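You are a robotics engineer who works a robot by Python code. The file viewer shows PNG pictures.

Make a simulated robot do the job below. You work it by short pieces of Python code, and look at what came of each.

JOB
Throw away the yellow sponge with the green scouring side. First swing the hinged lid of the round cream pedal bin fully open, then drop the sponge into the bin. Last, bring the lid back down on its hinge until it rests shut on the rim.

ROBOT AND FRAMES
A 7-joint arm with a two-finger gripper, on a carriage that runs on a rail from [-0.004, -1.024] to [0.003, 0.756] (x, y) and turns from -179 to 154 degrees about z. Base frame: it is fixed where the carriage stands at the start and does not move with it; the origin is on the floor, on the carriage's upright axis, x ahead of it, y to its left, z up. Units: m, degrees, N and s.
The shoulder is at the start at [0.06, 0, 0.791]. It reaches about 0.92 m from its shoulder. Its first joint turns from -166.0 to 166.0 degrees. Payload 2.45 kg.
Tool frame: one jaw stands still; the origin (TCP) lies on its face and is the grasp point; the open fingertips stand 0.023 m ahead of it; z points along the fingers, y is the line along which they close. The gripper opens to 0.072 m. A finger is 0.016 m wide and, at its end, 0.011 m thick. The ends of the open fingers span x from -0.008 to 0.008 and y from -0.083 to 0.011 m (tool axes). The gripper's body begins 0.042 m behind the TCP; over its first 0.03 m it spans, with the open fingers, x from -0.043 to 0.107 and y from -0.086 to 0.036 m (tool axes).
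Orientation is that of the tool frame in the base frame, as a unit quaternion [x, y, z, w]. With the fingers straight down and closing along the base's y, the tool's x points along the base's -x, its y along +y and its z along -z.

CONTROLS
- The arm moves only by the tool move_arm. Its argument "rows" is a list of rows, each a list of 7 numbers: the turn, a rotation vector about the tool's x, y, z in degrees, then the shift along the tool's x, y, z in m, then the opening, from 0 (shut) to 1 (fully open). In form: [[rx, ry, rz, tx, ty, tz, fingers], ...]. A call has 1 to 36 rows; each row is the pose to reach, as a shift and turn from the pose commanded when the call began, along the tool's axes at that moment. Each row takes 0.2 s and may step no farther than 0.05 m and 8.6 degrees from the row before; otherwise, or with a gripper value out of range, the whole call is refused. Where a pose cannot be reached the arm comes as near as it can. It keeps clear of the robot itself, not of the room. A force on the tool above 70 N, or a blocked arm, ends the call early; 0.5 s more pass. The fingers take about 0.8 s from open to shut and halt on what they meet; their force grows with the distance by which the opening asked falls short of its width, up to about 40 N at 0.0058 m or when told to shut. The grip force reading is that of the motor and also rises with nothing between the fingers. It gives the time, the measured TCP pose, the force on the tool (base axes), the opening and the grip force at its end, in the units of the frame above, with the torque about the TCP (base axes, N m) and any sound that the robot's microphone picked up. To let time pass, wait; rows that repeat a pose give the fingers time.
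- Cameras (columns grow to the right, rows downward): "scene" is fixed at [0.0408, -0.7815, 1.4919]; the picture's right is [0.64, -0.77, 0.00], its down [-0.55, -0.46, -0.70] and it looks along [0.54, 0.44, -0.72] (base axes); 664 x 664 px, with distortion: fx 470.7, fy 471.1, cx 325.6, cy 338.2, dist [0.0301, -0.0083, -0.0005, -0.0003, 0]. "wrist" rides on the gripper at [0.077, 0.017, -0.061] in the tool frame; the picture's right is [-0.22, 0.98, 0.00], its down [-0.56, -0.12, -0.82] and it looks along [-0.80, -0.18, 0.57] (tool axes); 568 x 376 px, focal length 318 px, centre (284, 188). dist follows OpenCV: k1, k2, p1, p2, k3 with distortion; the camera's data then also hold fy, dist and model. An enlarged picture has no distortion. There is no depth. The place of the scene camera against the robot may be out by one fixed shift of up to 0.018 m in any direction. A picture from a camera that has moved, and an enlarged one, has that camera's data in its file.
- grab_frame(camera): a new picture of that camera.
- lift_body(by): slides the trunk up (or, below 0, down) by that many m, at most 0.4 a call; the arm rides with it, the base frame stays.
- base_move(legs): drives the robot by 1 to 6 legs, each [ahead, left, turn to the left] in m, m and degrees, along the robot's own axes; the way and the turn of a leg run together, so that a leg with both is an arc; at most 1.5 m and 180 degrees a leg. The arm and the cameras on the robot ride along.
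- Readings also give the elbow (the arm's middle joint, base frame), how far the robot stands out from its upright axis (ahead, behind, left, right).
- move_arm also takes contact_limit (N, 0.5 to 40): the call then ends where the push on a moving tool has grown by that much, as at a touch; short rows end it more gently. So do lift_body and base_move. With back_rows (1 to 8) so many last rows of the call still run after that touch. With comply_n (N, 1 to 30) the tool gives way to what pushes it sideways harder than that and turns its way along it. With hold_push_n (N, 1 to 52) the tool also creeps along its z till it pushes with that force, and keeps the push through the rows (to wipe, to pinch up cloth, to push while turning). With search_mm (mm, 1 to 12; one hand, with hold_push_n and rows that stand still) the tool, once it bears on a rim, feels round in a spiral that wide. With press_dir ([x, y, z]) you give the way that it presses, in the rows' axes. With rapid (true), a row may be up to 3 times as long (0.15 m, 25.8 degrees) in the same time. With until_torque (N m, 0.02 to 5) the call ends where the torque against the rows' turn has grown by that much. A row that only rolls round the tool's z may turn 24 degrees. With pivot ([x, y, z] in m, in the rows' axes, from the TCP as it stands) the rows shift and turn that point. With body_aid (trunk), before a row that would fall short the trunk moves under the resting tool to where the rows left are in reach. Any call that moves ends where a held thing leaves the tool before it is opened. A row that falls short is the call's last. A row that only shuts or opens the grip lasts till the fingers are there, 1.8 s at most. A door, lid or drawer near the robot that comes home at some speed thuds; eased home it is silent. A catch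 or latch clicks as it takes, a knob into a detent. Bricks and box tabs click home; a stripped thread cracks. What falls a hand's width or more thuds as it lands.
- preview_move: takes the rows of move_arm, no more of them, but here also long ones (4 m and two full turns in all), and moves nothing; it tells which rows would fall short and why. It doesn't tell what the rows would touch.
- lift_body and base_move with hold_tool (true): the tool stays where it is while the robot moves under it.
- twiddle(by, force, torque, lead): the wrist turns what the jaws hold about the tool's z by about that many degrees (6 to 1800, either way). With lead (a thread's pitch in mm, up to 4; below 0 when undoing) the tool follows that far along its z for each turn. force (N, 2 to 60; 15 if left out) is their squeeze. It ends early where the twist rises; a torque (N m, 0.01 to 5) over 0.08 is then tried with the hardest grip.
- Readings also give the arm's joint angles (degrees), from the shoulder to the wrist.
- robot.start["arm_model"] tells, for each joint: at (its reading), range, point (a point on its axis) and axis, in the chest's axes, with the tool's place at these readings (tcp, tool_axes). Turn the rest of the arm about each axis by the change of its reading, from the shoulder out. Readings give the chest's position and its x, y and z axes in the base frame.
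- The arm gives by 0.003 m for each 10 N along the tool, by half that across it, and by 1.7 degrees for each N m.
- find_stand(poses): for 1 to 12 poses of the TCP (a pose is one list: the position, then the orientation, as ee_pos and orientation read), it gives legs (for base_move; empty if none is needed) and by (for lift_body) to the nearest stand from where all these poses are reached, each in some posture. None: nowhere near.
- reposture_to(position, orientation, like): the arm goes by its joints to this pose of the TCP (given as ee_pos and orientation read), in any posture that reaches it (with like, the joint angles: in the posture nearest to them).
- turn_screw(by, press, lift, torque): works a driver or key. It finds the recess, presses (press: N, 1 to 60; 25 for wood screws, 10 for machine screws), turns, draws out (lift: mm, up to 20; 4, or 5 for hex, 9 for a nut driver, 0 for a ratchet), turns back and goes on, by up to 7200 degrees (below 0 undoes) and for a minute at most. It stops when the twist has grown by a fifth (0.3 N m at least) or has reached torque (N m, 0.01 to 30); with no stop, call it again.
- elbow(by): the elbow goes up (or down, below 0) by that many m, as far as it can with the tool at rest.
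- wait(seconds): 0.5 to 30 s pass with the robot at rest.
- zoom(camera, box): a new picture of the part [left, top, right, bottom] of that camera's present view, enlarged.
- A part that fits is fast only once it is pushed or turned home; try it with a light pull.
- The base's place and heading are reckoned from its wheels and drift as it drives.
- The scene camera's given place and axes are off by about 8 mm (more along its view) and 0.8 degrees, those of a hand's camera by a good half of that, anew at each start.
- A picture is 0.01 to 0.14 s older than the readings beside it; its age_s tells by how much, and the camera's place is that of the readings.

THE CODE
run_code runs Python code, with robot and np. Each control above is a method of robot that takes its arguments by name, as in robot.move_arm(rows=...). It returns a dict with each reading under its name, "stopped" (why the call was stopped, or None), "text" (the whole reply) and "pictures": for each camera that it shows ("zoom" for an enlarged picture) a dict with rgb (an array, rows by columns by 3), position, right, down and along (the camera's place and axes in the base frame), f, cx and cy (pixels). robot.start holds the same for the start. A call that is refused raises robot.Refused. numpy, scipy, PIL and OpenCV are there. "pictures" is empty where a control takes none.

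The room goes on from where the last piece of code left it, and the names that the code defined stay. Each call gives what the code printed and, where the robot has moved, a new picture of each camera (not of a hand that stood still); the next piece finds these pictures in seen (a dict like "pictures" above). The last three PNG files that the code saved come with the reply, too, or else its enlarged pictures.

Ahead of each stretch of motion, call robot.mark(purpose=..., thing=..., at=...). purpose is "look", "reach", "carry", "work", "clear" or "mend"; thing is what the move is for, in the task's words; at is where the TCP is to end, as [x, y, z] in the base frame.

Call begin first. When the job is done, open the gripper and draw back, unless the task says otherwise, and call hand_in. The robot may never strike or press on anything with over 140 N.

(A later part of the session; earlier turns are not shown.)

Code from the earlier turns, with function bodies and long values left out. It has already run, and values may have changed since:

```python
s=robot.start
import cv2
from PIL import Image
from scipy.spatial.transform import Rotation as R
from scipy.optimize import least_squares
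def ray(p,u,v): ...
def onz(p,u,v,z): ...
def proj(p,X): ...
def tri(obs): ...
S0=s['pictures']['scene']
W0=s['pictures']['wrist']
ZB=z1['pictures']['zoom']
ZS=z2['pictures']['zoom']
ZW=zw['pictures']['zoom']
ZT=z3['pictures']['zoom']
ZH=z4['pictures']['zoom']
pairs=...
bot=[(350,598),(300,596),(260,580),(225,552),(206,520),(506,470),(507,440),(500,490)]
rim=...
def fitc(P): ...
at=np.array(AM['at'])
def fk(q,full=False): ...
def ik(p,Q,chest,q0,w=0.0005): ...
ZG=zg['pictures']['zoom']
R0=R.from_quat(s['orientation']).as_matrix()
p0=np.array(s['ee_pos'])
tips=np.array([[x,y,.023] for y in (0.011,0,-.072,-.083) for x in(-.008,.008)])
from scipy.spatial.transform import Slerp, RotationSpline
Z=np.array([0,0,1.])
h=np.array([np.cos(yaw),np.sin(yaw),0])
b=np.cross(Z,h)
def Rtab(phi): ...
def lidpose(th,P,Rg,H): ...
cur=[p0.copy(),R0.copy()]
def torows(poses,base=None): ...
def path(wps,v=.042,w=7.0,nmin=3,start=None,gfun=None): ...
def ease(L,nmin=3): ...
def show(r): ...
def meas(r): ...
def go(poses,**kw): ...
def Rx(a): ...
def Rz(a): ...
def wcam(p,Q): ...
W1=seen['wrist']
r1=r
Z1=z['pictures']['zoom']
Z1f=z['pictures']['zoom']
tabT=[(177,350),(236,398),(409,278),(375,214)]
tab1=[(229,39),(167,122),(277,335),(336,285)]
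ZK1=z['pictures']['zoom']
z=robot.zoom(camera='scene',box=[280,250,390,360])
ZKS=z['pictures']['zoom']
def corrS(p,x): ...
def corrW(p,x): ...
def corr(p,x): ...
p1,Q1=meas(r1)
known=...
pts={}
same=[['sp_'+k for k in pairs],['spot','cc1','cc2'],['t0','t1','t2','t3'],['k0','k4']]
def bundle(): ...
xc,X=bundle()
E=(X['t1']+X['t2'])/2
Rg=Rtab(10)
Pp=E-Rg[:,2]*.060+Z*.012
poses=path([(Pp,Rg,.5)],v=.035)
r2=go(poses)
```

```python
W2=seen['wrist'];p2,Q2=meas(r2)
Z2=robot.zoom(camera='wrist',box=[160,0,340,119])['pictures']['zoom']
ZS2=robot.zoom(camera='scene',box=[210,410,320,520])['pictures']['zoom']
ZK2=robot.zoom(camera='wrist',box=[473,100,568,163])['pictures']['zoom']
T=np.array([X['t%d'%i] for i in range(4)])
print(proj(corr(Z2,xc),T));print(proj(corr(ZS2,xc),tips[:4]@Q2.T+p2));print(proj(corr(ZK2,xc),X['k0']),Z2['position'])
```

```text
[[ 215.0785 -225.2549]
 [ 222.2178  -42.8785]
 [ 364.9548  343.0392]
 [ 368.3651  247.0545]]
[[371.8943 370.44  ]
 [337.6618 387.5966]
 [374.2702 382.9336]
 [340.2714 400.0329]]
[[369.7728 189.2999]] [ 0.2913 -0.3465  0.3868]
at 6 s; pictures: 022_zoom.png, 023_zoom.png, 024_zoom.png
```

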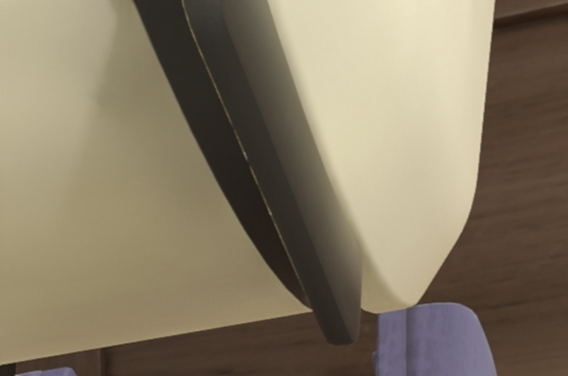

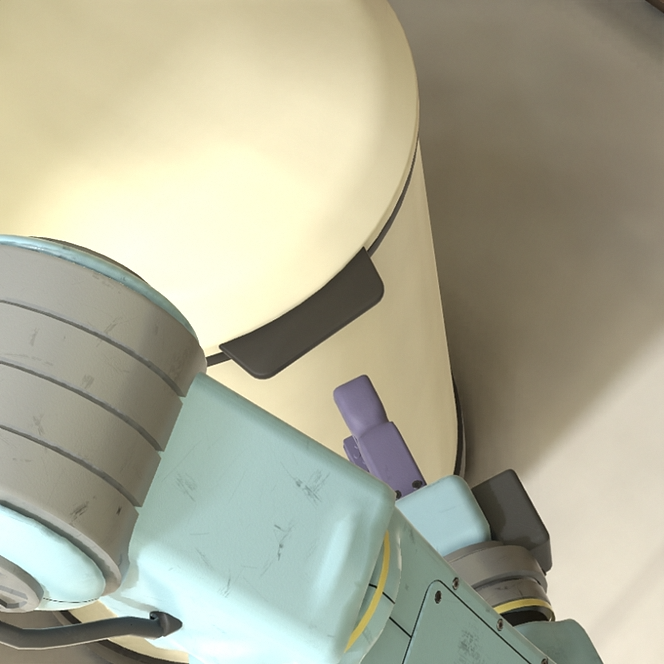

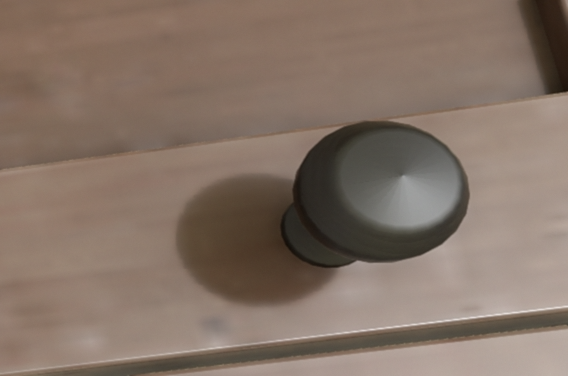

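```python
pts['t2'].append((Z2,(355,347),1.));pts['t3'].append((Z2,(362,252),1.5));pts['k0'].append((ZK2,(381,192),.4))
known.append((ZS2,p2+Q2@[0,.008,.023],(350,383)))
xc,X=bundle()
T=np.array([X['t%d'%i] for i in range(4)])
for a,c in((1,2),(0,3)):
    d=T[c]-T[a];print(np.degrees(np.arctan2(d[1],d[0])))
C=np.array([xc[12],xc[13],xc[16]])
E=(T[1]+T[2])/2;print('E',E,(E-C)@h,(E-C)@b, ((T[0]+T[3])/2-C)@h)
root=onz(corr(ZT,xc),290,293,E[2]);print('root',(root-C)@h,(root-C)@b)
edge=onz(corr(ZT,xc),325,336,E[2]);print('edge',(edge-C)@h,(edge-C)@b)
for zz in (.335,.345,.355,.365):
    hb=np.array([onz(corr(ZH,xc),*uv,zz) for uv in [(186,269),(358,168)]]);m=hb.mean(0)-C;d=hb[1]-hb[0]
    print(zz,m@h,m@b,np.degrees(np.arctan2(d[1],d[0])))
```

```text
cost 16.19027246309255 69 scene [-0.0024 -0.0031  0.0073] [-0.236   0.5433  0.052 ] wrist [-0.      0.0015 -0.0026] [-0.3142 -0.0048 -0.238 ]
bin [ 0.4362 -0.1185  0.1254  0.1253  0.3497] [0.0015 0.0015 0.0011 0.0007 0.002 ]
sp_near-left [ 0.7882 -0.6219  0.8294] [0.0025 0.0023 0.002 ]
sp_far-left [ 0.8482 -0.5974  0.8297] [0.0028 0.0024 0.002 ]
sp_far-right [ 0.8884 -0.6835  0.8297] [0.003  0.0028 0.002 ]
sp_near-right [ 0.8293 -0.7089  0.8295] [0.0027 0.0027 0.002 ]
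spot [ 0.8437 -0.5609  0.8   ] [0.0026 0.0022 0.002 ]
cc1 [0.7739 0.1777 0.7999] [0.0052 0.0037 0.0021]
cc2 [1.187  0.1774 0.7999] [0.0095 0.0052 0.0021]
k0 [ 0.7627 -0.191   0.6571] [0.0018 0.0011 0.0013]
k1 [ 0.7631 -0.4151  0.6599] [0.0055 0.0029 0.0062]
k2 [ 0.7617 -0.4149  0.4271] [0.0064 0.0032 0.0094]
k3 [ 0.7619 -0.416   0.1911] [0.0073 0.0036 0.0133]
k4 [ 0.7608 -0.6411  0.6571] [0.0032 0.0031 0.0014]
t0 [ 0.3764 -0.2276  0.355 ] [0.0011 0.0009 0.0009]
t1 [ 0.3765 -0.2535  0.355 ] [0.0011 0.0009 0.0009]
t2 [ 0.4418 -0.2666  0.3549] [0.0012 0.0008 0.0008]
t3 [ 0.4515 -0.2424  0.355 ] [0.0013 0.0009 0.0009]
-11.376038858727894
-11.125089303232949
E [ 0.4092 -0.26    0.355 ] 0.0004722147128226253 -0.14406512585400413 0.0003752504640175596
root 0.0010183434805530684 -0.1246643894374382
edge 0.001126175064237261 -0.1445638701287828
0.335 0.006451409749213353 0.14091760467163436 -11.298266075761772
0.345 0.004133261685733259 0.13343948197469035 -11.298266075761944
0.355 0.0018151136222533265 0.12596135927774643 -11.298266075761923
0.365 -0.0005030344412266699 0.11848323658080252 -11.29826607576183
at 6 s; pictures: none, as the robot has not moved
```

```python
for rr_ in (s,r1,r2):
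    print(fk(np.array(rr_['joint angles']))[0]+rr_['chest position'],rr_['ee_pos'])
yaw=np.radians(-11.2);h=np.array([np.cos(yaw),np.sin(yaw),0]);b=np.cross(Z,h)
Rg=Rtab(10)
tip=C-b*.1292+h*.001;tip[2]=.3585
Pg=tip-Rg[:,2]*.023
H=C+b*.127;H[2]=.349
mid=Pg-Rg[:,2]*.022+Z*.002
poses=path([(mid,Rg,.36),(Pg,Rg,.3)],v=.016);print(len(poses),Pg)
robot.mark(purpose='reach',thing='lid of the pedal bin',at=[float(x) for x in Pg])
r3=go(poses)
Z3=robot.zoom(camera='wrist',box=[170,40,350,200])['pictures']['zoom']
ZS3=robot.zoom(camera='scene',box=[210,410,320,520])['pictures']['zoom']
```

```text
[ 0.391  -0.1988  1.1078] [0.3911, -0.1973, 1.1081]
[ 0.3256 -0.3066  0.4888] [0.3263, -0.3072, 0.4893]
[ 0.3843 -0.3166  0.3701] [0.3844, -0.3171, 0.3711]
6 [ 0.4038 -0.2669  0.3585]
{'stopped': None, 'clock': 7.8, 'ee_pos': [0.4035, -0.2685, 0.3573], 'orientation': [0.13, 0.695, 0.695, 0.13], 'ft_force': [0.6, -0.6, -0.5], 'ft_torque': [0.02, 0.0, -0.01], 'gripper_width': 0.0206, 'finger_force': 0.1, 'joint angles': [60.2, 104.3, 4.9, 58.1, 8.7, 120.8, -115.0], 'elbow': [0.2492, -0.332, 0.6521], 'chest position': [-0.0002, 0.0002, 0.7914], 'robot x, y, heading': [-0.0019, -0.0036, 0.3]}
  extra {"joints allow a turn about the tool's z of": [330.0, -90.0]}
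  off aim mm [-0.264  -1.6009 -1.2   ] deg [-0.     -0.      0.0105]
at 8 s; pictures: scene, wrist, 026_zoom.png, 027_zoom.png
```

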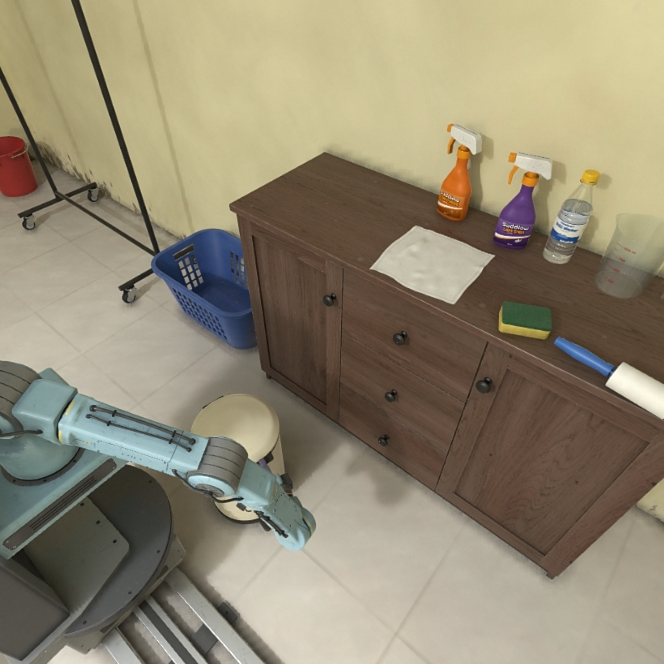

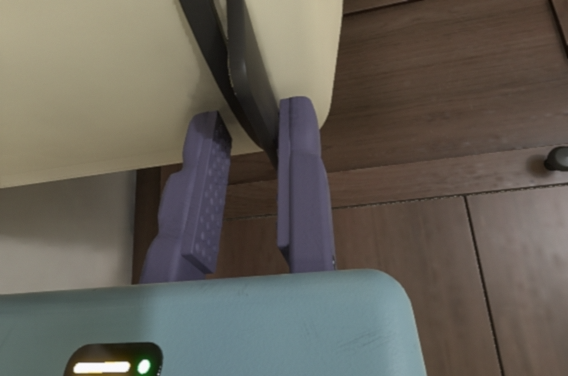

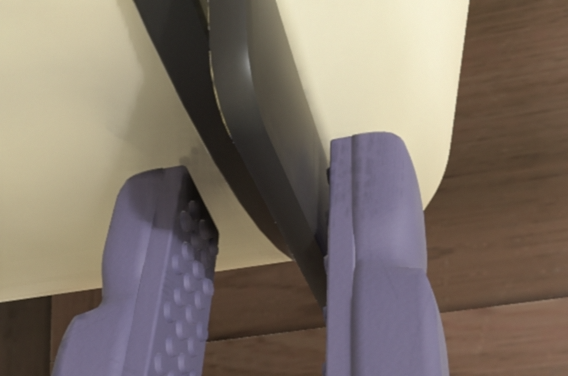

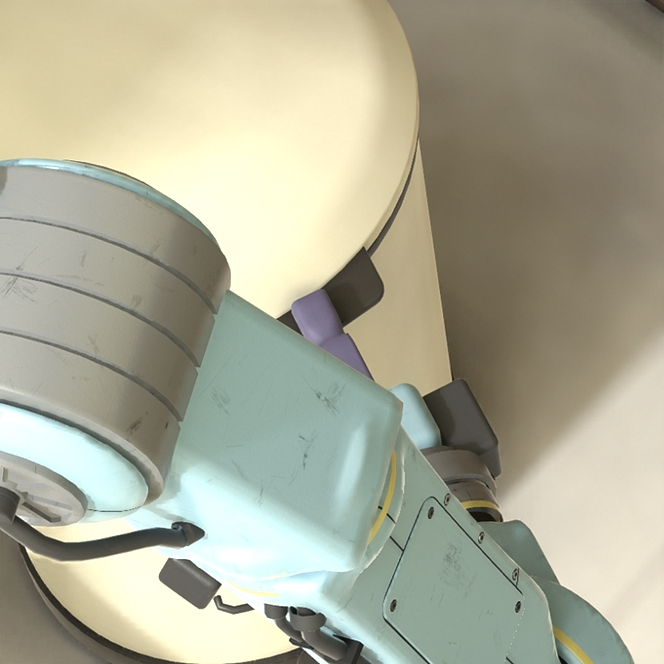

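```python
p3,Q3=meas(r3);Pg=cur[0].copy();Rg=cur[1].copy()
def arc(t0,t1,g,step=5.,P=None,dP=None):
    e=ease(abs(t1-t0)/step)
    ps=[lidpose(t0+(t1-t0)*k,Pg if P is None else P,Rg,H) for k in e]
    pa,Ra=lidpose(t0,Pg if P is None else P,Rg,H);dp=cur[0]-pa;dr=R.from_matrix(cur[1]@Ra.T).as_rotvec()
    return [(p+dp*(1-k),R.from_rotvec(dr*(1-k)).as_matrix()@Q,g) for (p,Q),k in zip(ps,e)]
gl=.122
robot.mark(purpose='work',thing='lid of the pedal bin',at=[float(x) for x in lidpose(100,Pg,Rg,H)[0]])
poses=[(Pg,Rg,gl)]+arc(0,60,gl)
r4=go(poses)
Z4=robot.zoom(camera='wrist',box=[170,40,350,200])['pictures']['zoom']
ZS4=robot.zoom(camera='scene',box=[150,320,330,500])['pictures']['zoom']
```

```text
{'stopped': None, 'clock': 11.5, 'ee_pos': [0.4333, -0.1239, 0.595], 'orientation': [0.12, 0.955, 0.247, 0.111], 'ft_force': [-0.5, -1.3, 0.4], 'ft_torque': [0.03, -0.02, 0.0], 'gripper_width': 0.0079, 'finger_force': 0.3, 'joint angles': [17.0, 44.0, -18.9, 129.8, 68.6, 52.3, -109.5], 'elbow': [0.3506, -0.1026, 1.0595], 'chest position': [-0.0002, 0.0001, 0.7914], 'robot x, y, heading': [-0.0019, -0.0036, 0.3]}
  extra {"joints allow a turn about the tool's z of": [300.0, -210.0]}
  off aim mm [ 1.1652 -0.0165 -1.0461] deg [-0.1227 -0.1172 -0.4869]
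at 12 s; pictures: scene, wrist, 030_zoom.png, 031_zoom.png
```

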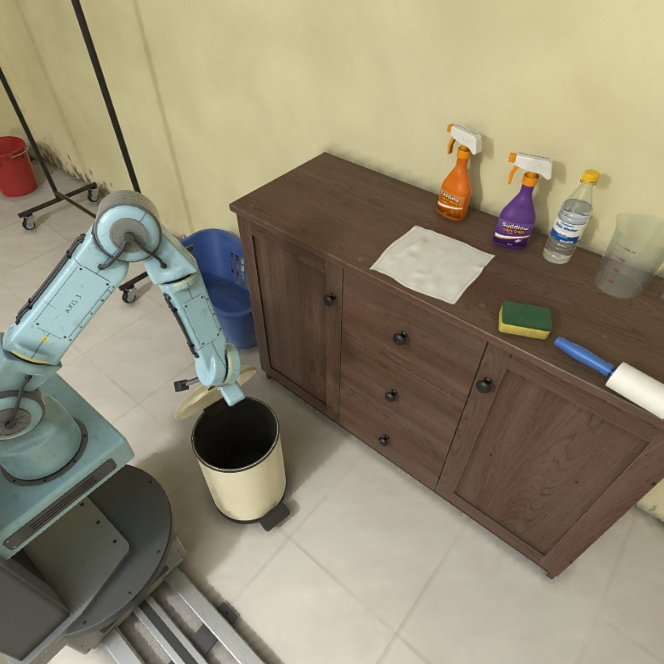

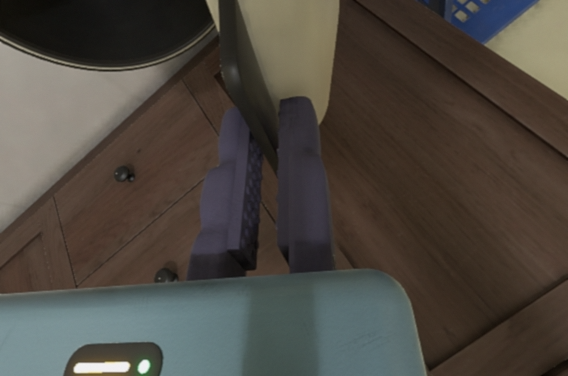

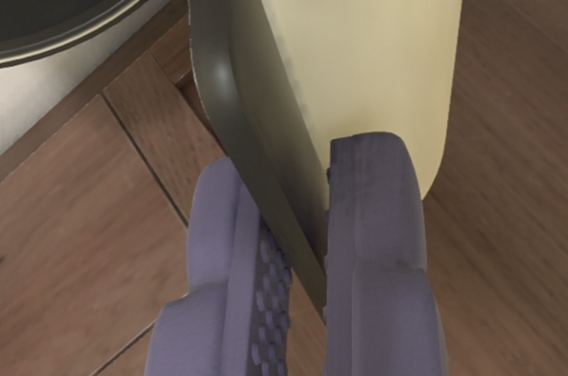

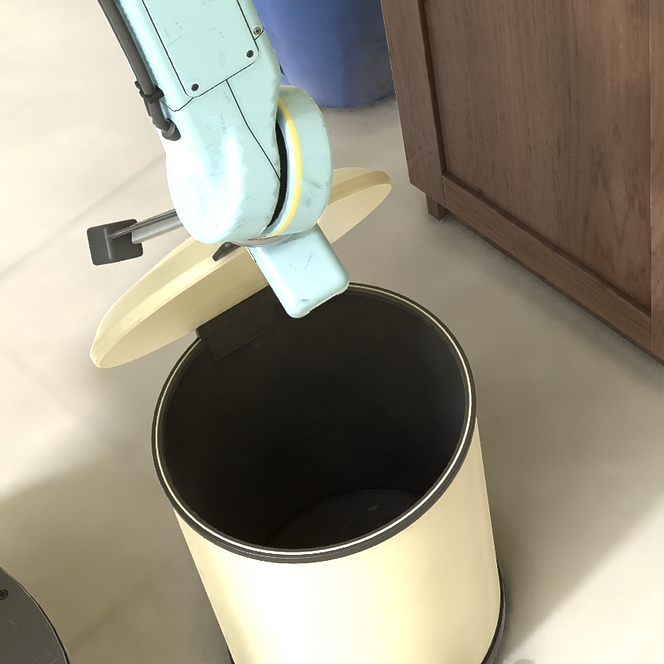

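```python
Pg2=Pg-b*.004
r5=go(arc(60,87,gl,step=4.5,P=Pg2))
Z5=robot.zoom(camera='wrist',box=[170,40,350,200])['pictures']['zoom']
ZS5=robot.zoom(camera='scene',box=[130,300,330,500])['pictures']['zoom']
```

```text
{'stopped': None, 'clock': 13.6, 'ee_pos': [0.456, -0.0001, 0.6358], 'orientation': [0.097, 0.991, 0.022, 0.087], 'ft_force': [-0.7, 0.5, -0.5], 'ft_torque': [0.01, -0.02, 0.01], 'gripper_width': 0.0079, 'finger_force': 0.1, 'joint angles': [-21.9, 34.5, -27.9, 133.7, 70.9, 20.1, -67.8], 'elbow': [0.3057, 0.0787, 1.1032], 'chest position': [-0.0002, 0.0001, 0.7914], 'robot x, y, heading': [-0.0019, -0.0036, 0.3]}
  extra {"joints allow a turn about the tool's z of": [260.0, -250.0]}
  off aim mm [-0.6955 -0.2569  2.2832] deg [0.5151 0.1903 0.33  ]
at 14 s; pictures: scene, wrist, 034_zoom.png, 035_zoom.png
```

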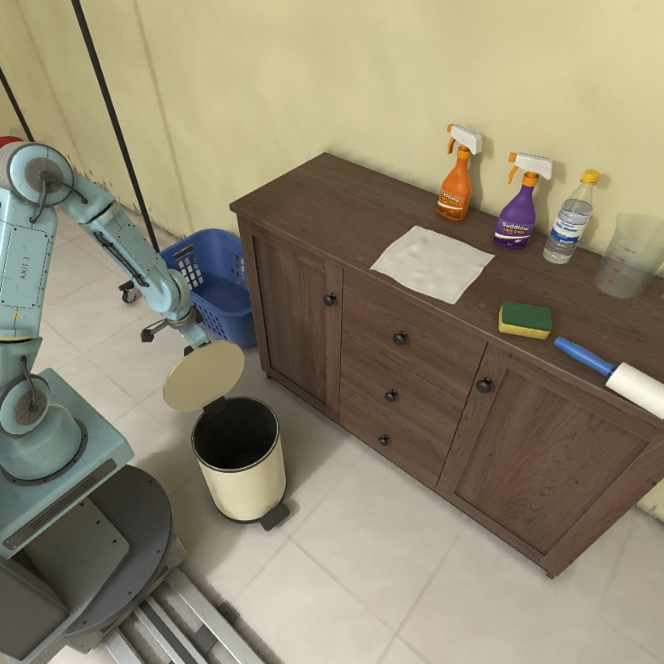

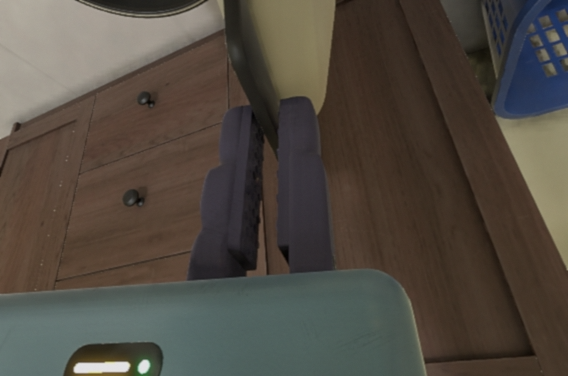

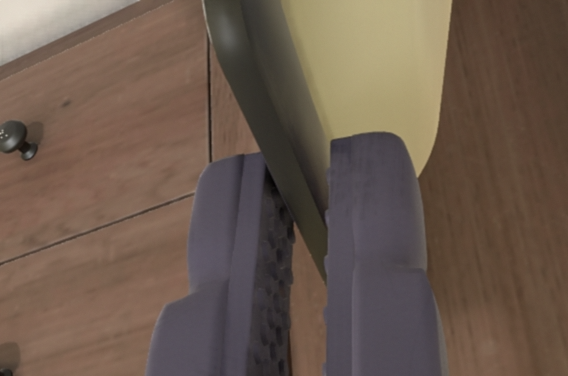

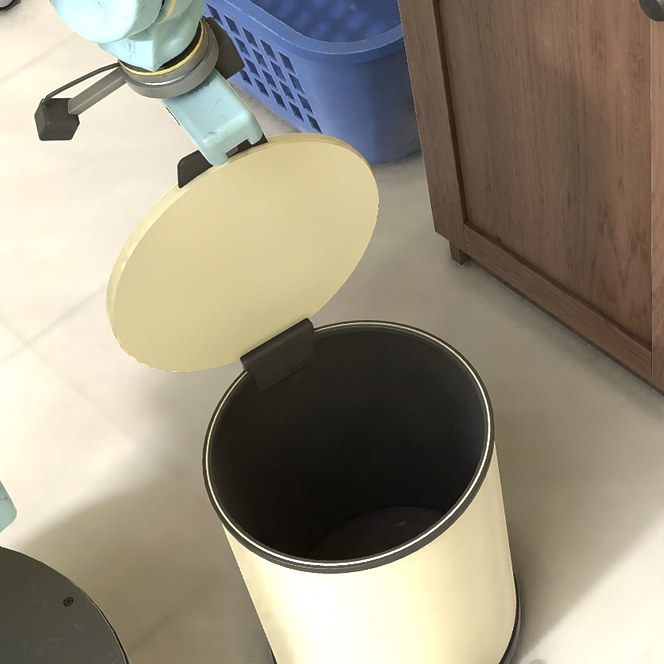

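```python
def tabmodel():
    o=[]
    for zt in (0,-.005):
        L=[(-.038,-.119),(-.0345,-.139),(-.0325,-.143),(-.028,-.1447),(.028,-.1447),(.0325,-.143),(.0345,-.139),(.038,-.119)]
        o.append(np.array([C*[1,1,0]+h*(u+.0004)+b*v+Z*(.355+zt) for u,v in L]))
    return o
TM=tabmodel()
ims=[]
for Zi in (Z3,Z4,Z5):
    im=np.clip((Zi['rgb']/255.)**.6*255,0,255).astype(np.uint8).copy()
    for t in TM: cv2.polylines(im,[np.round(proj(corr(Z3,xc),t)).astype(np.int32)],False,(255,0,0),1)
    ims.append(im[:,130:480])
Image.fromarray(np.hstack(ims)).resize((1575,564),Image.BICUBIC).save('cmp.png')
P=TM[0][[2,4]]
print(proj(corr(Z3,xc),P),proj(corr(Z3,xc),P+Z*.001)-proj(corr(Z3,xc),P),proj(corr(Z3,xc),P-b*.001)-proj(corr(Z3,xc),P),proj(corr(Z3,xc),P+h*.001)-proj(corr(Z3,xc),P))
```

```text
[[246.2717  73.7574]
 [357.3599 334.0541]] [[ 9.1838 -1.7543]
 [ 5.6091 -0.6897]] [[-0.2015  7.2503]
 [ 0.2394  5.145 ]] [[3.0572 6.9502]
 [1.0783 2.3992]]
at 14 s; pictures: cmp.png
```

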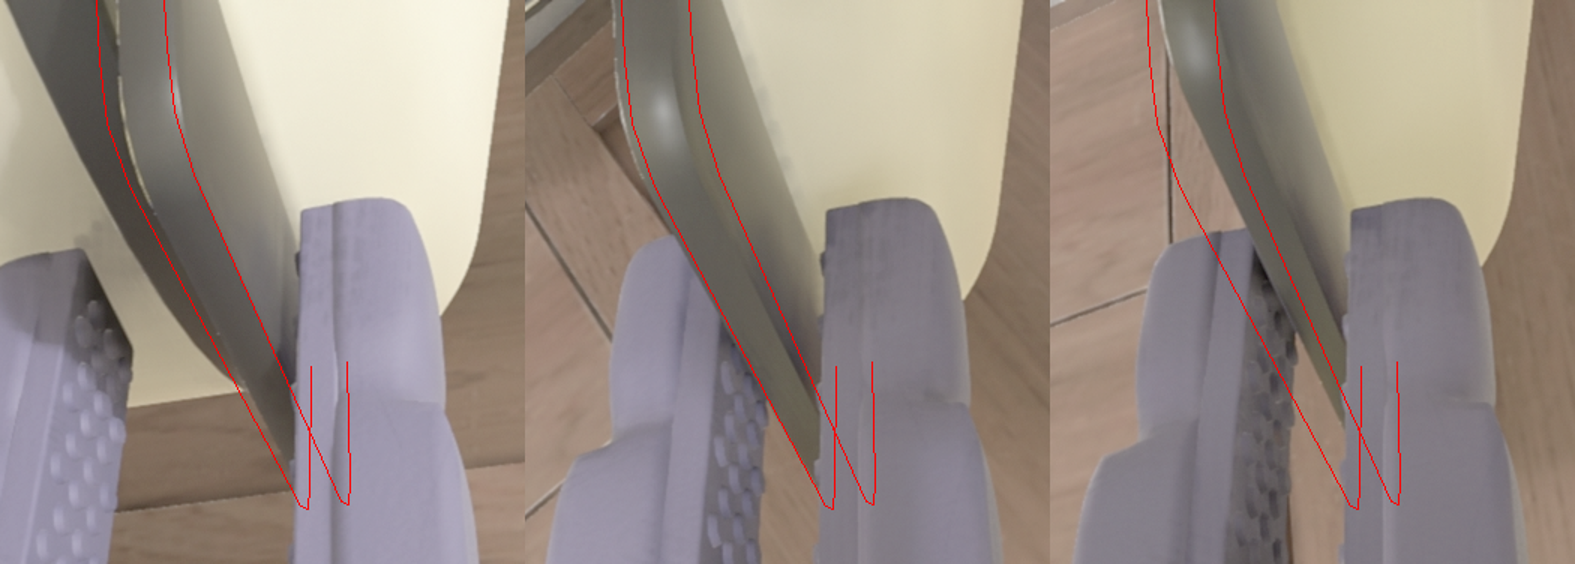

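```python
def toth(p):
    d=p-H;d0=Pg-H
    return np.degrees(np.arctan2(d@Z,-d@b)-np.arctan2(d0@Z,-d0@b)),np.hypot(d@Z,d@b)-np.hypot(d0@Z,d0@b),(d-d0)@h
print(toth(cur[0]))
def slowarc(t0,t1,g,step=1.,nb=5):
    pa,Ra=lidpose(t0,Pg,Rg,H);dp=cur[0]-pa;dr=R.from_matrix(cur[1]@Ra.T).as_rotvec()
    n=int(np.ceil(abs(t1-t0)/step));o=[]
    for i in range(1,n+1):
        p,Q=lidpose(t0+(t1-t0)*i/n,Pg,Rg,H);k=max(0,1-i/nb)
        o.append((p+dp*k,R.from_rotvec(dr*k).as_matrix()@Q,g))
    return o
r6=go(slowarc(87,106,gl),contact_limit=1.8)
print(toth(meas(r6)[0]))
Z6=robot.zoom(camera='wrist',box=[170,40,350,200])['pictures']['zoom']
ZS6=robot.zoom(camera='scene',box=[130,300,330,500])['pictures']['zoom']
```

```text
(np.float64(86.90945693780534), np.float64(0.00628999763954613), np.float64(-0.0006323542116079333))
{'stopped': "stopped in row 8: the force on the tool changed by as much as was asked; the commanded pose now lies on the row's line, as far along as the tool got", 'clock': 15.8, 'ee_pos': [0.4629, 0.0336, 0.6279], 'orientation': [0.094, 0.991, -0.043, 0.086], 'ft_force': [0.3, -0.5, -0.3], 'ft_torque': [-0.03, 0.0, -0.01], 'gripper_width': 0.0079, 'finger_force': 0.6, 'joint angles': [-36.5, 39.1, -36.2, 131.4, 62.2, 18.5, -50.3], 'elbow': [0.3001, 0.1465, 1.086], 'chest position': [-0.0002, 0.0001, 0.7914], 'robot x, y, heading': [-0.0019, -0.0036, 0.3]}
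  extra {"joints allow a turn about the tool's z of": [250.0, -250.0], 'stopped in row 8': "the force on the tool changed by as much as was asked; the commanded pose now lies on the row's line, as far along as the tool got"}
  off aim mm [-11.643  -56.6936  11.5805] deg [11.7506 -2.6461  0.061 ]
(np.float64(93.91824795346997), np.float64(-0.0003512401521151842), np.float64(-0.000409461275811604))
at 16 s; pictures: scene, wrist, 038_zoom.png, 039_zoom.png
```

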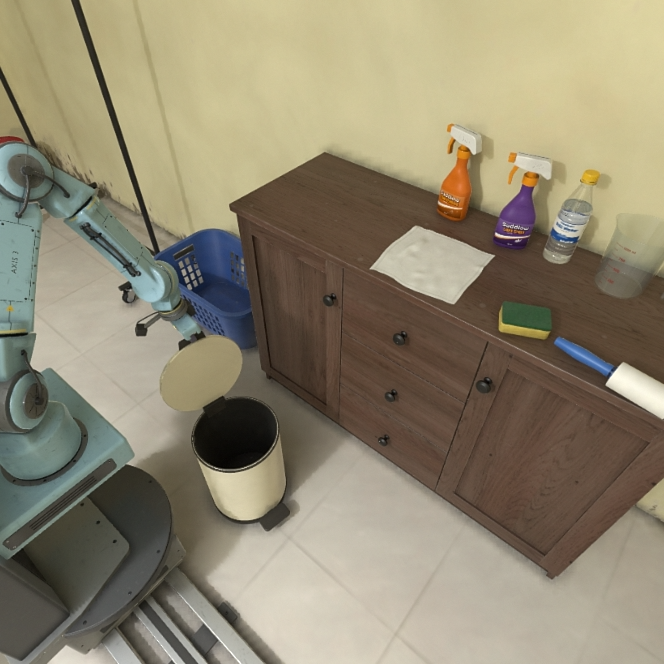

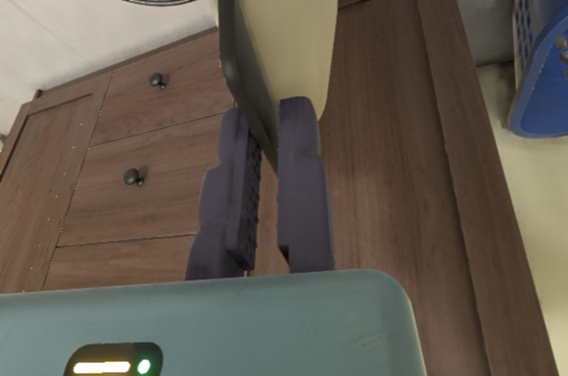

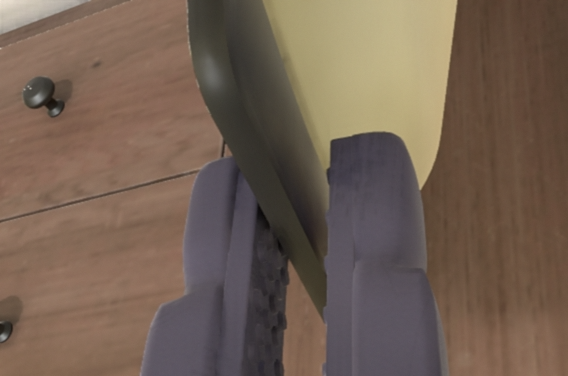

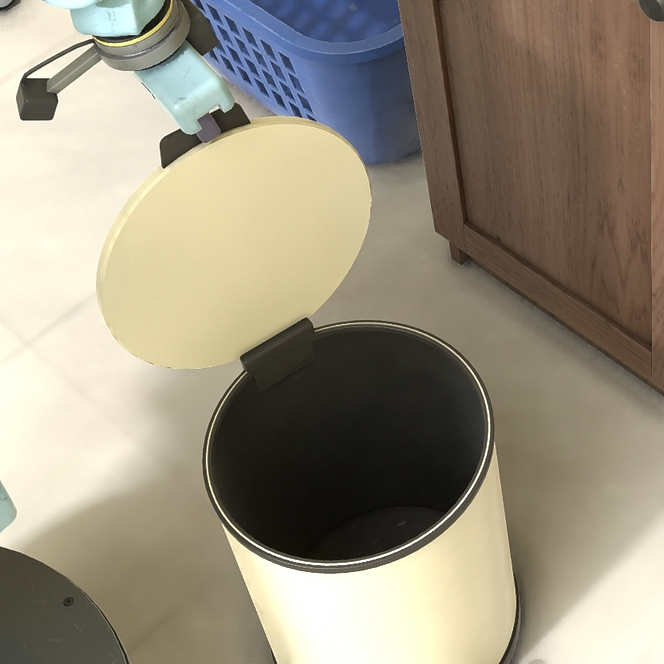

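```python
w=robot.wait(seconds=1.0);show(w)
ZS6b=robot.zoom(camera='scene',box=[130,300,330,500])['pictures']['zoom']
def shift(A,B,box):
    l,t,r_,bt=box
    a=cv2.cvtColor(A['rgb'],cv2.COLOR_RGB2GRAY)[t:bt,l:r_].astype(np.float32);c=cv2.cvtColor(B['rgb'],cv2.COLOR_RGB2GRAY)[t:bt,l:r_].astype(np.float32)
    M=np.eye(2,3,dtype=np.float32);cc,M=cv2.findTransformECC(a,c,M,cv2.MOTION_TRANSLATION);return M[:,2],round(cc,3)
for A,B in((ZS5,ZS6),(ZS6,ZS6b)):
    print('rim',shift(A,B,(190,440,510,590)),'cab',shift(A,B,(420,180,560,300)))
print('lid',shift(ZS6,ZS6b,(80,100,390,300)))
```

```text
{'stopped': None, 'clock': 16.8, 'ee_pos': [0.4629, 0.0335, 0.6278], 'orientation': [0.091, 0.991, -0.046, 0.084], 'ft_force': [0.6, -0.4, -0.3], 'ft_torque': [0.01, -0.01, -0.01], 'gripper_width': 0.0079, 'finger_force': 0.1, 'joint angles': [-37.3, 39.5, -37.2, 131.1, 60.9, 19.3, -49.3], 'elbow': [0.2996, 0.1522, 1.0851], 'chest position': [-0.0002, 0.0002, 0.7914], 'robot x, y, heading': [-0.0019, -0.0036, 0.3]}
  extra {'mean force': [-0.07, -0.15, 0.12]}
rim (array([-0.0008, -0.0805], dtype=float32), 1.0) cab (array([-0.0359, -0.0204], dtype=float32), 0.999)
rim (array([0.0217, 0.0077], dtype=float32), 1.0) cab (array([ 0.0088, -0.0068], dtype=float32), 1.0)
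lid (array([ 0.0946, -0.0823], dtype=float32), 0.999)
at 17 s; pictures: scene, wrist, 042_zoom.png
```

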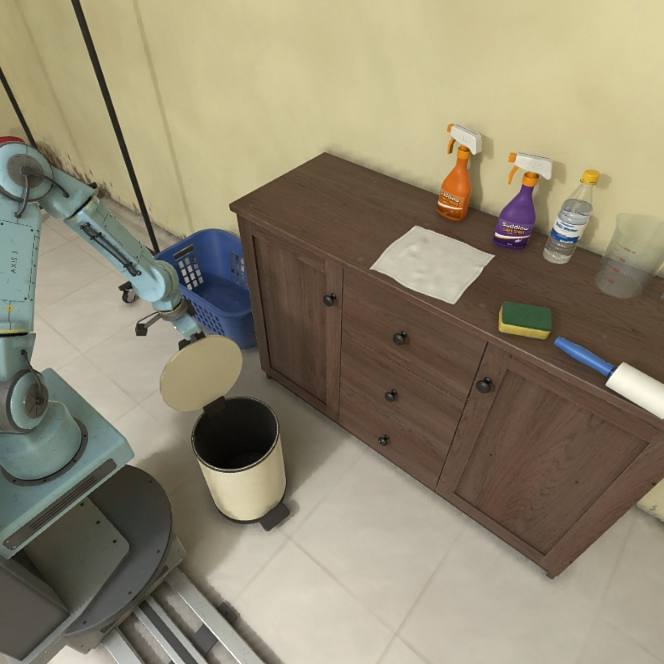

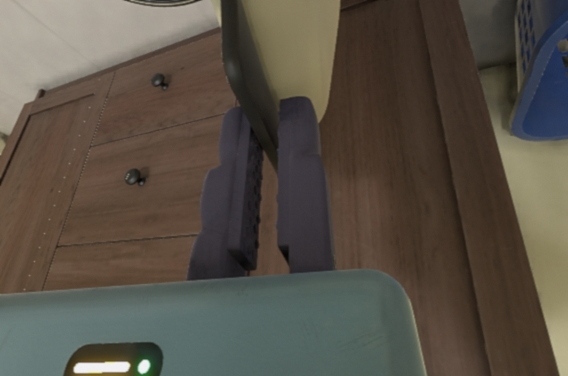

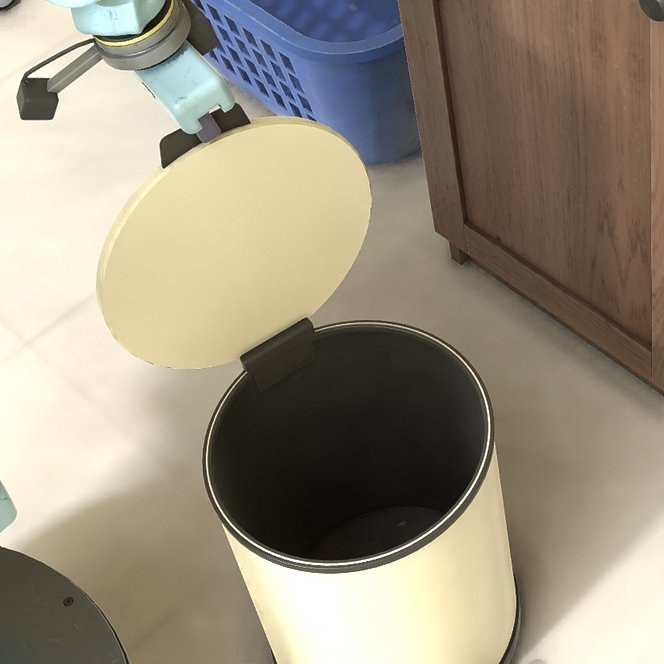

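```python
cur[0],cur[1]=meas(w)
r7=go(slowarc(94,99,gl,step=.6,nb=3),contact_limit=2.6)
print(toth(meas(r7)[0]))
Z7=robot.zoom(camera='wrist',box=[170,40,350,200])['pictures']['zoom']
ZS7=robot.zoom(camera='scene',box=[130,300,330,500])['pictures']['zoom']
print('rim',shift(ZS6b,ZS7,(190,440,510,590)),'lid',shift(ZS6b,ZS7,(80,100,390,300)))
```

```text
{'stopped': "stopped in row 2: the force on the tool changed by as much as was asked; the commanded pose now lies on the row's line, as far along as the tool got", 'clock': 17.8, 'ee_pos': [0.4632, 0.0339, 0.6277], 'orientation': [0.091, 0.991, -0.047, 0.084], 'ft_force': [-1.4, -2.0, 1.5], 'ft_torque': [-0.04, -0.03, 0.0], 'gripper_width': 0.0086, 'finger_force': 2.1, 'joint angles': [-37.5, 39.6, -37.3, 131.1, 60.6, 19.4, -48.9], 'elbow': [0.299, 0.153, 1.0849], 'chest position': [-0.0002, 0.0002, 0.7914], 'robot x, y, heading': [-0.0019, -0.0036, 0.3]}
  extra {"joints allow a turn about the tool's z of": [250.0, -250.0], 'stopped in row 2': "the force on the tool changed by as much as was asked; the commanded pose now lies on the row's line, as far along as the tool got"}
  off aim mm [ -4.8918 -23.8124   2.9792] deg [ 4.4244 -0.9915  0.3259]
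(np.float64(93.99402652273689), np.float64(-0.0005155511426997994), np.float64(-0.00017344503457280912))
rim (array([ 0.0152, -0.0513], dtype=float32), 1.0) lid (array([-0.0139, -0.1249], dtype=float32), 0.999)
at 18 s; pictures: scene, wrist, 045_zoom.png, 046_zoom.png
```

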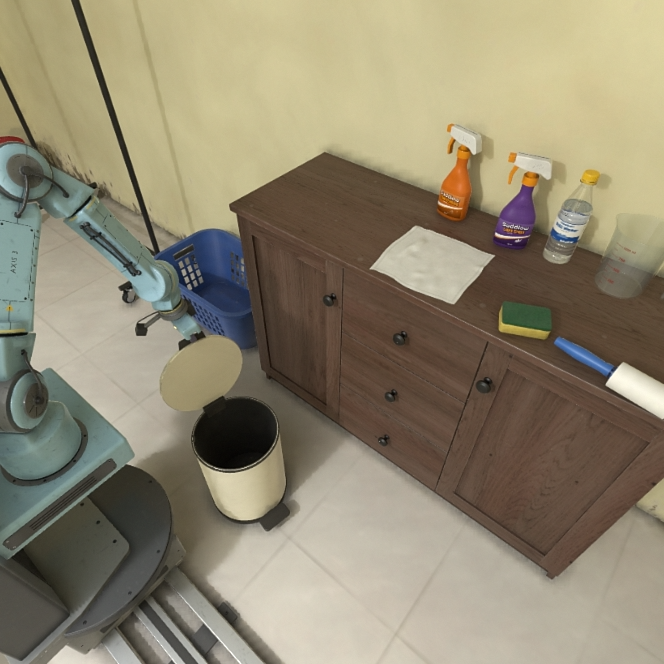

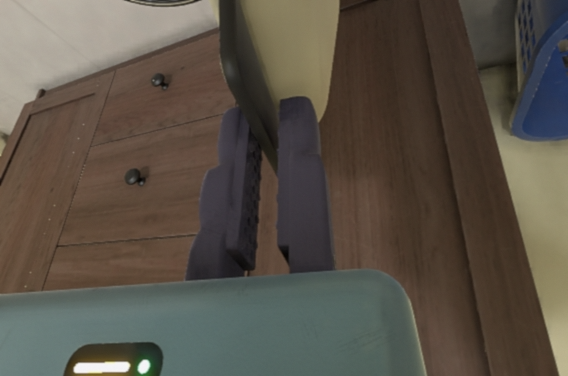

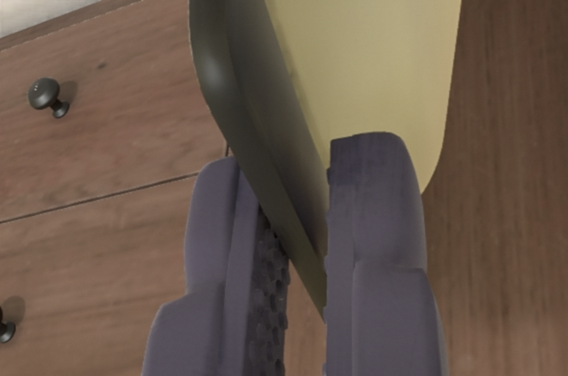

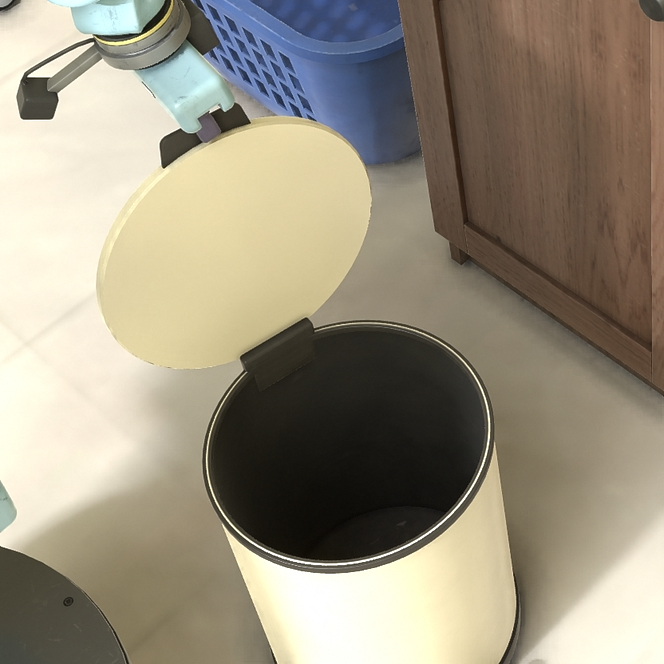

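```python
Popen,Ropen=meas(w)
SP=np.array([X['sp_'+k] for k in pairs]);Sc=SP.mean(0)
l_=(SP[0]+SP[1]-SP[2]-SP[3]);l_[2]=0;l_/=np.linalg.norm(l_);n_=np.cross(l_,Z)
print(Sc,l_,n_,(SP-Sc)@n_,(SP-Sc)@l_)
def Rsp(t,l_=l_):
    n_=np.cross(l_,Z)
    zt=-np.cos(np.radians(t))*Z-np.sin(np.radians(t))*l_;yt=-n_
    return np.c_[np.cross(yt,zt),yt,zt]
Rg0=Rtab(0);Pg0=Pg+Rg[:,2]*.023-Rg0[:,2]*.023
for t in (20,30,38):
    Ps=Sc-n_*.036+l_*.006;Ps[2]=.826
    pl=[(Ps,Rsp(t)),(Ps+Z*.08,Rsp(t))]+[lidpose(a,Pg,Rg,H) for a in (94,60,30,0)]
    fs=robot.find_stand(poses=[[*map(float,p),*map(float,R.from_matrix(Q).as_quat())] for p,Q in pl]);print(t,fs['text'])
    for by,cz in ((-.53,.79),(-.53,.87)):
        q=at.copy();q[6]=-150
        q,e,a=ik(Ps,Rsp(t),np.array([0,by,cz]),np.array([0,60,0,40,60,80,-160.]));print('  ',by,cz,np.round(q),round(e,4),round(a,1))
        q,e,a=ik(Ps,Rsp(t),np.array([0,by,cz]),np.array([0,60,0,40,60,-80,-60.]));print('  ',by,cz,np.round(q),round(e,4),round(a,1))
for by,cz in ((-.53,.79),(-.53,.87)):
  for PP,RR in((Pg,Rg),(Pg0,Rg0)):
    q=np.array(r3['joint angles'])
    for a_ in (0,15,30,45,60,75,94):
        q,e,a=ik(*lidpose(a_,PP,RR,H),np.array([0,by,cz]),q);print(by,cz,a_,np.round(q),round(e,4),round(a,1))
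```

```text
[ 0.8385 -0.6529  0.8296] [-0.4257  0.9049  0.    ] [ 0.9049  0.4257 -0.    ] [-0.0324  0.0324  0.0321 -0.0321] [ 0.0495  0.0462 -0.049  -0.0467]
20 legs: None
by: None
   -0.53 0.79 [   2.   70.  -50.   12.   -2.  105. -161.] 0.0088 2.3
   -0.53 0.79 [   3.   70.  -39.   12.  -12.  105. -160.] 0.0088 2.3
   -0.53 0.87 [  -1.   74.  -50.   21.    3.   95. -157.] 0.0 0.0
   -0.53 0.87 [   1.   72.  -34.   21.  -11.   94. -154.] 0.0 0.0
30 legs: None
by: None
   -0.53 0.79 [  -3.   70.  -55.   20.   -1.   96. -157.] 0.0 0.0
   -0.53 0.79 [  -2.   68.  -41.   20.  -15.   94. -154.] 0.0 0.0
   -0.53 0.87 [ -10.   71.  -54.   38.    6.   77. -151.] 0.0 0.0
   -0.53 0.87 [  -5.   67.  -34.   38.  -14.   74. -143.] 0.0 0.0
38 legs: None
by: None
   -0.53 0.79 [ -11.   67.  -59.   35.    1.   79. -151.] 0.0 0.0
   -0.53 0.79 [  -8.   63.  -41.   35.  -17.   78. -144.] 0.0 0.0
   -0.53 0.87 [ -15.   71.  -60.   45.    8.   67. -147.] 0.0 0.0
   -0.53 0.87 [ -10.   66.  -39.   45.  -15.   64. -136.] 0.0 0.0
-0.53 0.79 0 [  10.  107.   22.  102.   79.   88. -150.] 0.0 0.0
-0.53 0.79 15 [   3.   90.   21.  120.  102.   83. -155.] 0.0 0.0
-0.53 0.79 30 [  -8.   72.   22.  129.  127.   72. -148.] 0.0 0.0
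-0.53 0.79 45 [ -19.   56.   22.  128.  153.   46. -137.] 0.0 0.0
-0.53 0.79 60 [ -39.   46.    8.  115.  164.   14. -114.] 0.0 0.0
-0.53 0.79 75 [-47.  49.   7.  95. 164. -24. -91.] 0.0 0.0
-0.53 0.79 94 [-47.  68.  27.  51. 164. -81. -71.] 0.0 0.0
-0.53 0.79 0 [  10.  105.   22.   98.   71.   82. -138.] 0.0 0.0
-0.53 0.79 15 [   3.   87.   19.  116.   94.   75. -141.] 0.0 0.0
-0.53 0.79 30 [  -8.   69.   18.  125.  114.   63. -132.] 0.0 0.0
-0.53 0.79 45 [ -19.   55.   18.  124.  131.   38. -113.] 0.0 0.0
-0.53 0.79 60 [-23.  50.  25. 111. 145.   2. -98.] 0.0 0.0
-0.53 0.79 75 [-31.  53.  28.  91. 160. -34. -90.] 0.0 0.0
-0.53 0.79 94 [-42.  74.  43.  44. 164. -92. -70.] 0.0 0.0
-0.53 0.87 0 [  10.  118.   23.   86.   74.   86. -142.] 0.0 0.0
-0.53 0.87 15 [   4.  101.   21.  108.   98.   80. -152.] 0.0 0.0
-0.53 0.87 30 [  -7.   84.   21.  120.  124.   72. -152.] 0.0 0.0
-0.53 0.87 45 [ -19.   68.   21.  122.  151.   52. -144.] 0.0 0.0
-0.53 0.87 60 [ -40.   57.    7.  113.  164.   23. -119.] 0.0 0.0
-0.53 0.87 75 [-50.  57.   3.  93. 164. -14. -95.] 0.0 0.0
-0.53 0.87 94 [-49.  75.  21.  50. 164. -73. -75.] 0.0 0.0
-0.53 0.87 0 [  13.  118.   25.   81.   63.   76. -129.] 0.0 0.0
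-0.53 0.87 15 [   8.  100.   23.  104.   89.   65. -138.] 0.0 0.0
-0.53 0.87 30 [  -4.   83.   21.  116.  114.   59. -138.] 0.0 0.0
-0.53 0.87 45 [ -16.   68.   20.  118.  135.   41. -126.] 0.0 0.0
-0.53 0.87 60 [ -27.   59.   19.  109.  151.   11. -111.] 0.0 0.0
-0.53 0.87 75 [-36.  60.  19.  89. 164. -24. -98.] 0.0 0.0
-0.53 0.87 94 [-44.  80.  36.  42. 164. -83. -75.] 0.0 0.0
at 18 s; pictures: scene, wrist
```

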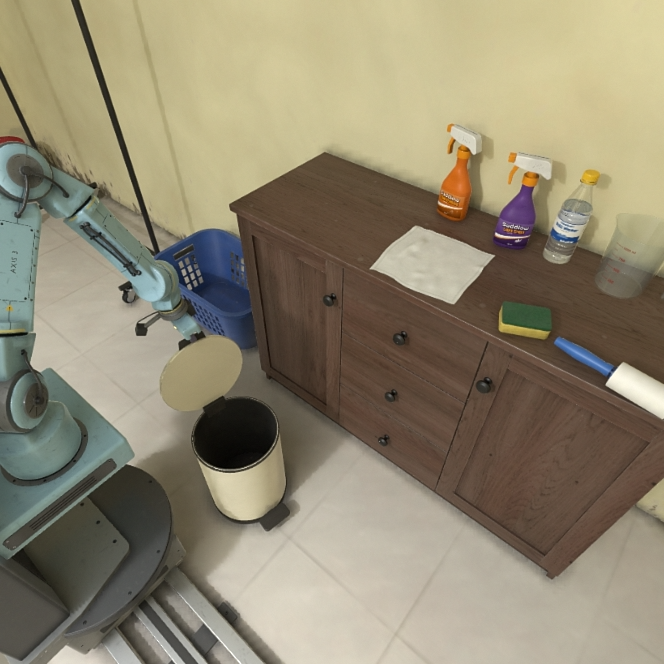

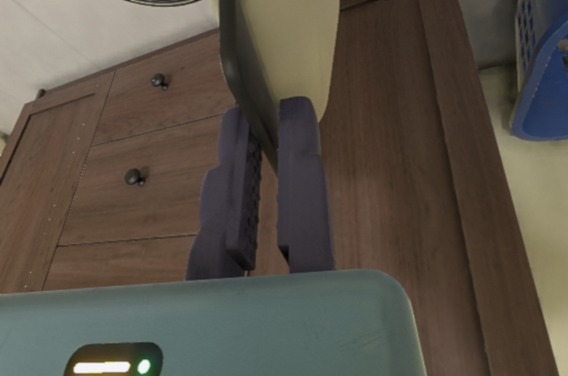

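```python
def pq(pl):return [[*map(float,p),*map(float,R.from_matrix(Q).as_quat())] for p,Q in pl]
for t in (25,30,35,40,45):
    Ps=Sc-n_*.036+l_*.006;Ps[2]=.826
    pl=[(Ps,Rsp(t)),(Ps-Rsp(t)[:,2]*.07,Rsp(t))]
    print(t,robot.find_stand(poses=pq(pl))['text'].replace('\n',' '),'|',robot.find_stand(poses=pq(pl+[lidpose(a,Pg,Rg,H) for a in (94,60,30,0)]))['text'].replace('\n',' '))
```

```text
25 legs: None by: None | legs: None by: None
30 legs: None by: None | legs: None by: None
35 legs: None by: None | legs: None by: None
40 legs: [[-0.0018, -0.5284, 0.0]] by: 0.2 | legs: None by: None
45 legs: [[-0.0018, -0.5284, 0.0]] by: 0.2 | legs: [[-0.0018, -0.5284, 0.0]] by: 0.1
at 18 s; pictures: scene, wrist
```

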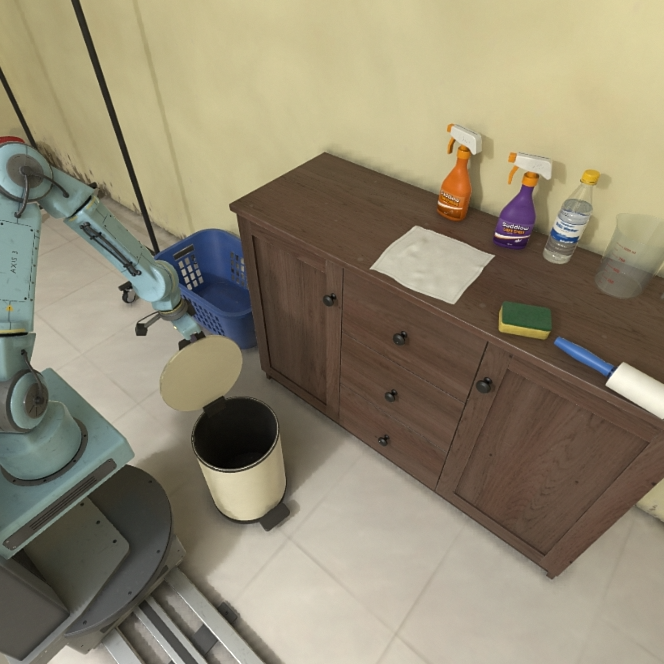

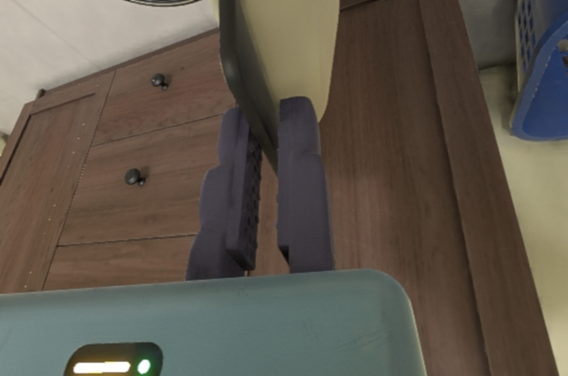

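```python
sh=np.array([0,.53,0])
for t in (35,40,45):
    Rs_=Rsp(t);Ps=Sc-n_*.036+l_*.008;Ps[2]=.826
    Ppre=Ps-Rs_[:,2]*.09+Z*.02
    sl=Slerp([0,1],R.from_matrix([cur[1],Rs_]))
    wp=[(cur[0]-cur[1][:,2]*.04,cur[1],.6),(np.array([.57,.0,.86]),sl(.5).as_matrix(),1),(Ppre+sh,Rs_,1)]
    poses=path(wp)
    print(t,len(poses),Ppre,robot.preview_move(rows=torows(poses+[(Ps+sh-Rs_[:,2]*.04,Rs_,1),(Ps+sh,Rs_,1),(Ps+sh+[.006,0,0],Rs_,1)]))['text'])
    q=np.array(r7['joint angles'])
    for i,(p,Q,g) in enumerate(poses+[(Ps+sh,Rs_,1)]):
        q,e,a=ik(p,Q,np.array([0,0,.791]),q)
        if i%5==0 or i>=len(poses)-1:print('   ',p,np.round(q),round(e,4),round(a,1))
```

```text
35 22 [ 0.7806 -0.6143  0.9197] every row is in reach
    [0.4605 0.0357 0.6413] [-41.  38. -41. 132.  57.  22. -46.] 0.0 0.0
    [0.4947 0.0258 0.7867] [-55.  31. -63. 116.  11.  52. -46.] 0.0 0.0
    [0.558  0.0042 0.852 ] [-46.  33. -57.  97.  -9.  68. -74.] 0.0 0.0
    [ 0.6522 -0.0317  0.8983] [ -31.   39.  -47.   74.  -20.   78. -109.] 0.0 0.0
    [ 0.7712 -0.0804  0.9196] [ -10.   56.  -38.   31.  -26.   95. -149.] 0.0 0.0
    [ 0.7806 -0.0843  0.9197] [  -8.   60.  -38.   23.  -27.  100. -154.] 0.0 0.0
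    [ 0.8025 -0.131   0.826 ] [  -6.   63.  -35.   32.  -21.   82. -145.] 0.0 0.0
40 23 [ 0.7779 -0.6087  0.9149] every row is in reach
    [0.4606 0.0356 0.6407] [-40.  38. -41. 132.  57.  21. -46.] 0.0 0.0
    [0.4921 0.0266 0.7834] [-56.  32. -64. 117.  11.  52. -44.] 0.0 0.0
    [0.5514 0.0065 0.8476] [-48.  33. -59.  99. -10.  67. -69.] 0.0 0.0
    [ 0.6358 -0.0241  0.8903] [ -36.   39.  -51.   79.  -21.   75. -100.] 0.0 0.0
    [ 0.7519 -0.0686  0.9141] [ -18.   51.  -41.   47.  -27.   83. -137.] 0.0 0.0
    [ 0.7779 -0.0787  0.9149] [ -13.   56.  -39.   36.  -27.   87. -145.] 0.0 0.0
    [ 0.8025 -0.131   0.826 ] [  -8.   62.  -37.   39.  -23.   74. -140.] 0.0 0.0
45 23 [ 0.7754 -0.6034  0.9096] every row is in reach
    [0.4606 0.0356 0.6408] [-41.  38. -41. 132.  57.  21. -46.] 0.0 0.0
    [0.4923 0.0264 0.7844] [-57.  33. -65. 116.  10.  53. -44.] 0.0 0.0
    [0.5515 0.0063 0.8482] [-50.  35. -60.  98. -11.  68. -68.] 0.0 0.0
    [ 0.6353 -0.023   0.8876] [-38.  40. -53.  80. -23.  74. -98.] 0.0 0.0
    [ 0.7498 -0.0642  0.9089] [ -21.   51.  -43.   52.  -28.   76. -131.] 0.0 0.0
    [ 0.7754 -0.0734  0.9096] [ -17.   54.  -41.   44.  -29.   78. -139.] 0.0 0.0
    [ 0.8025 -0.131   0.826 ] [ -11.   61.  -39.   43.  -25.   68. -134.] 0.0 0.0
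at 18 s; pictures: scene, wrist
```

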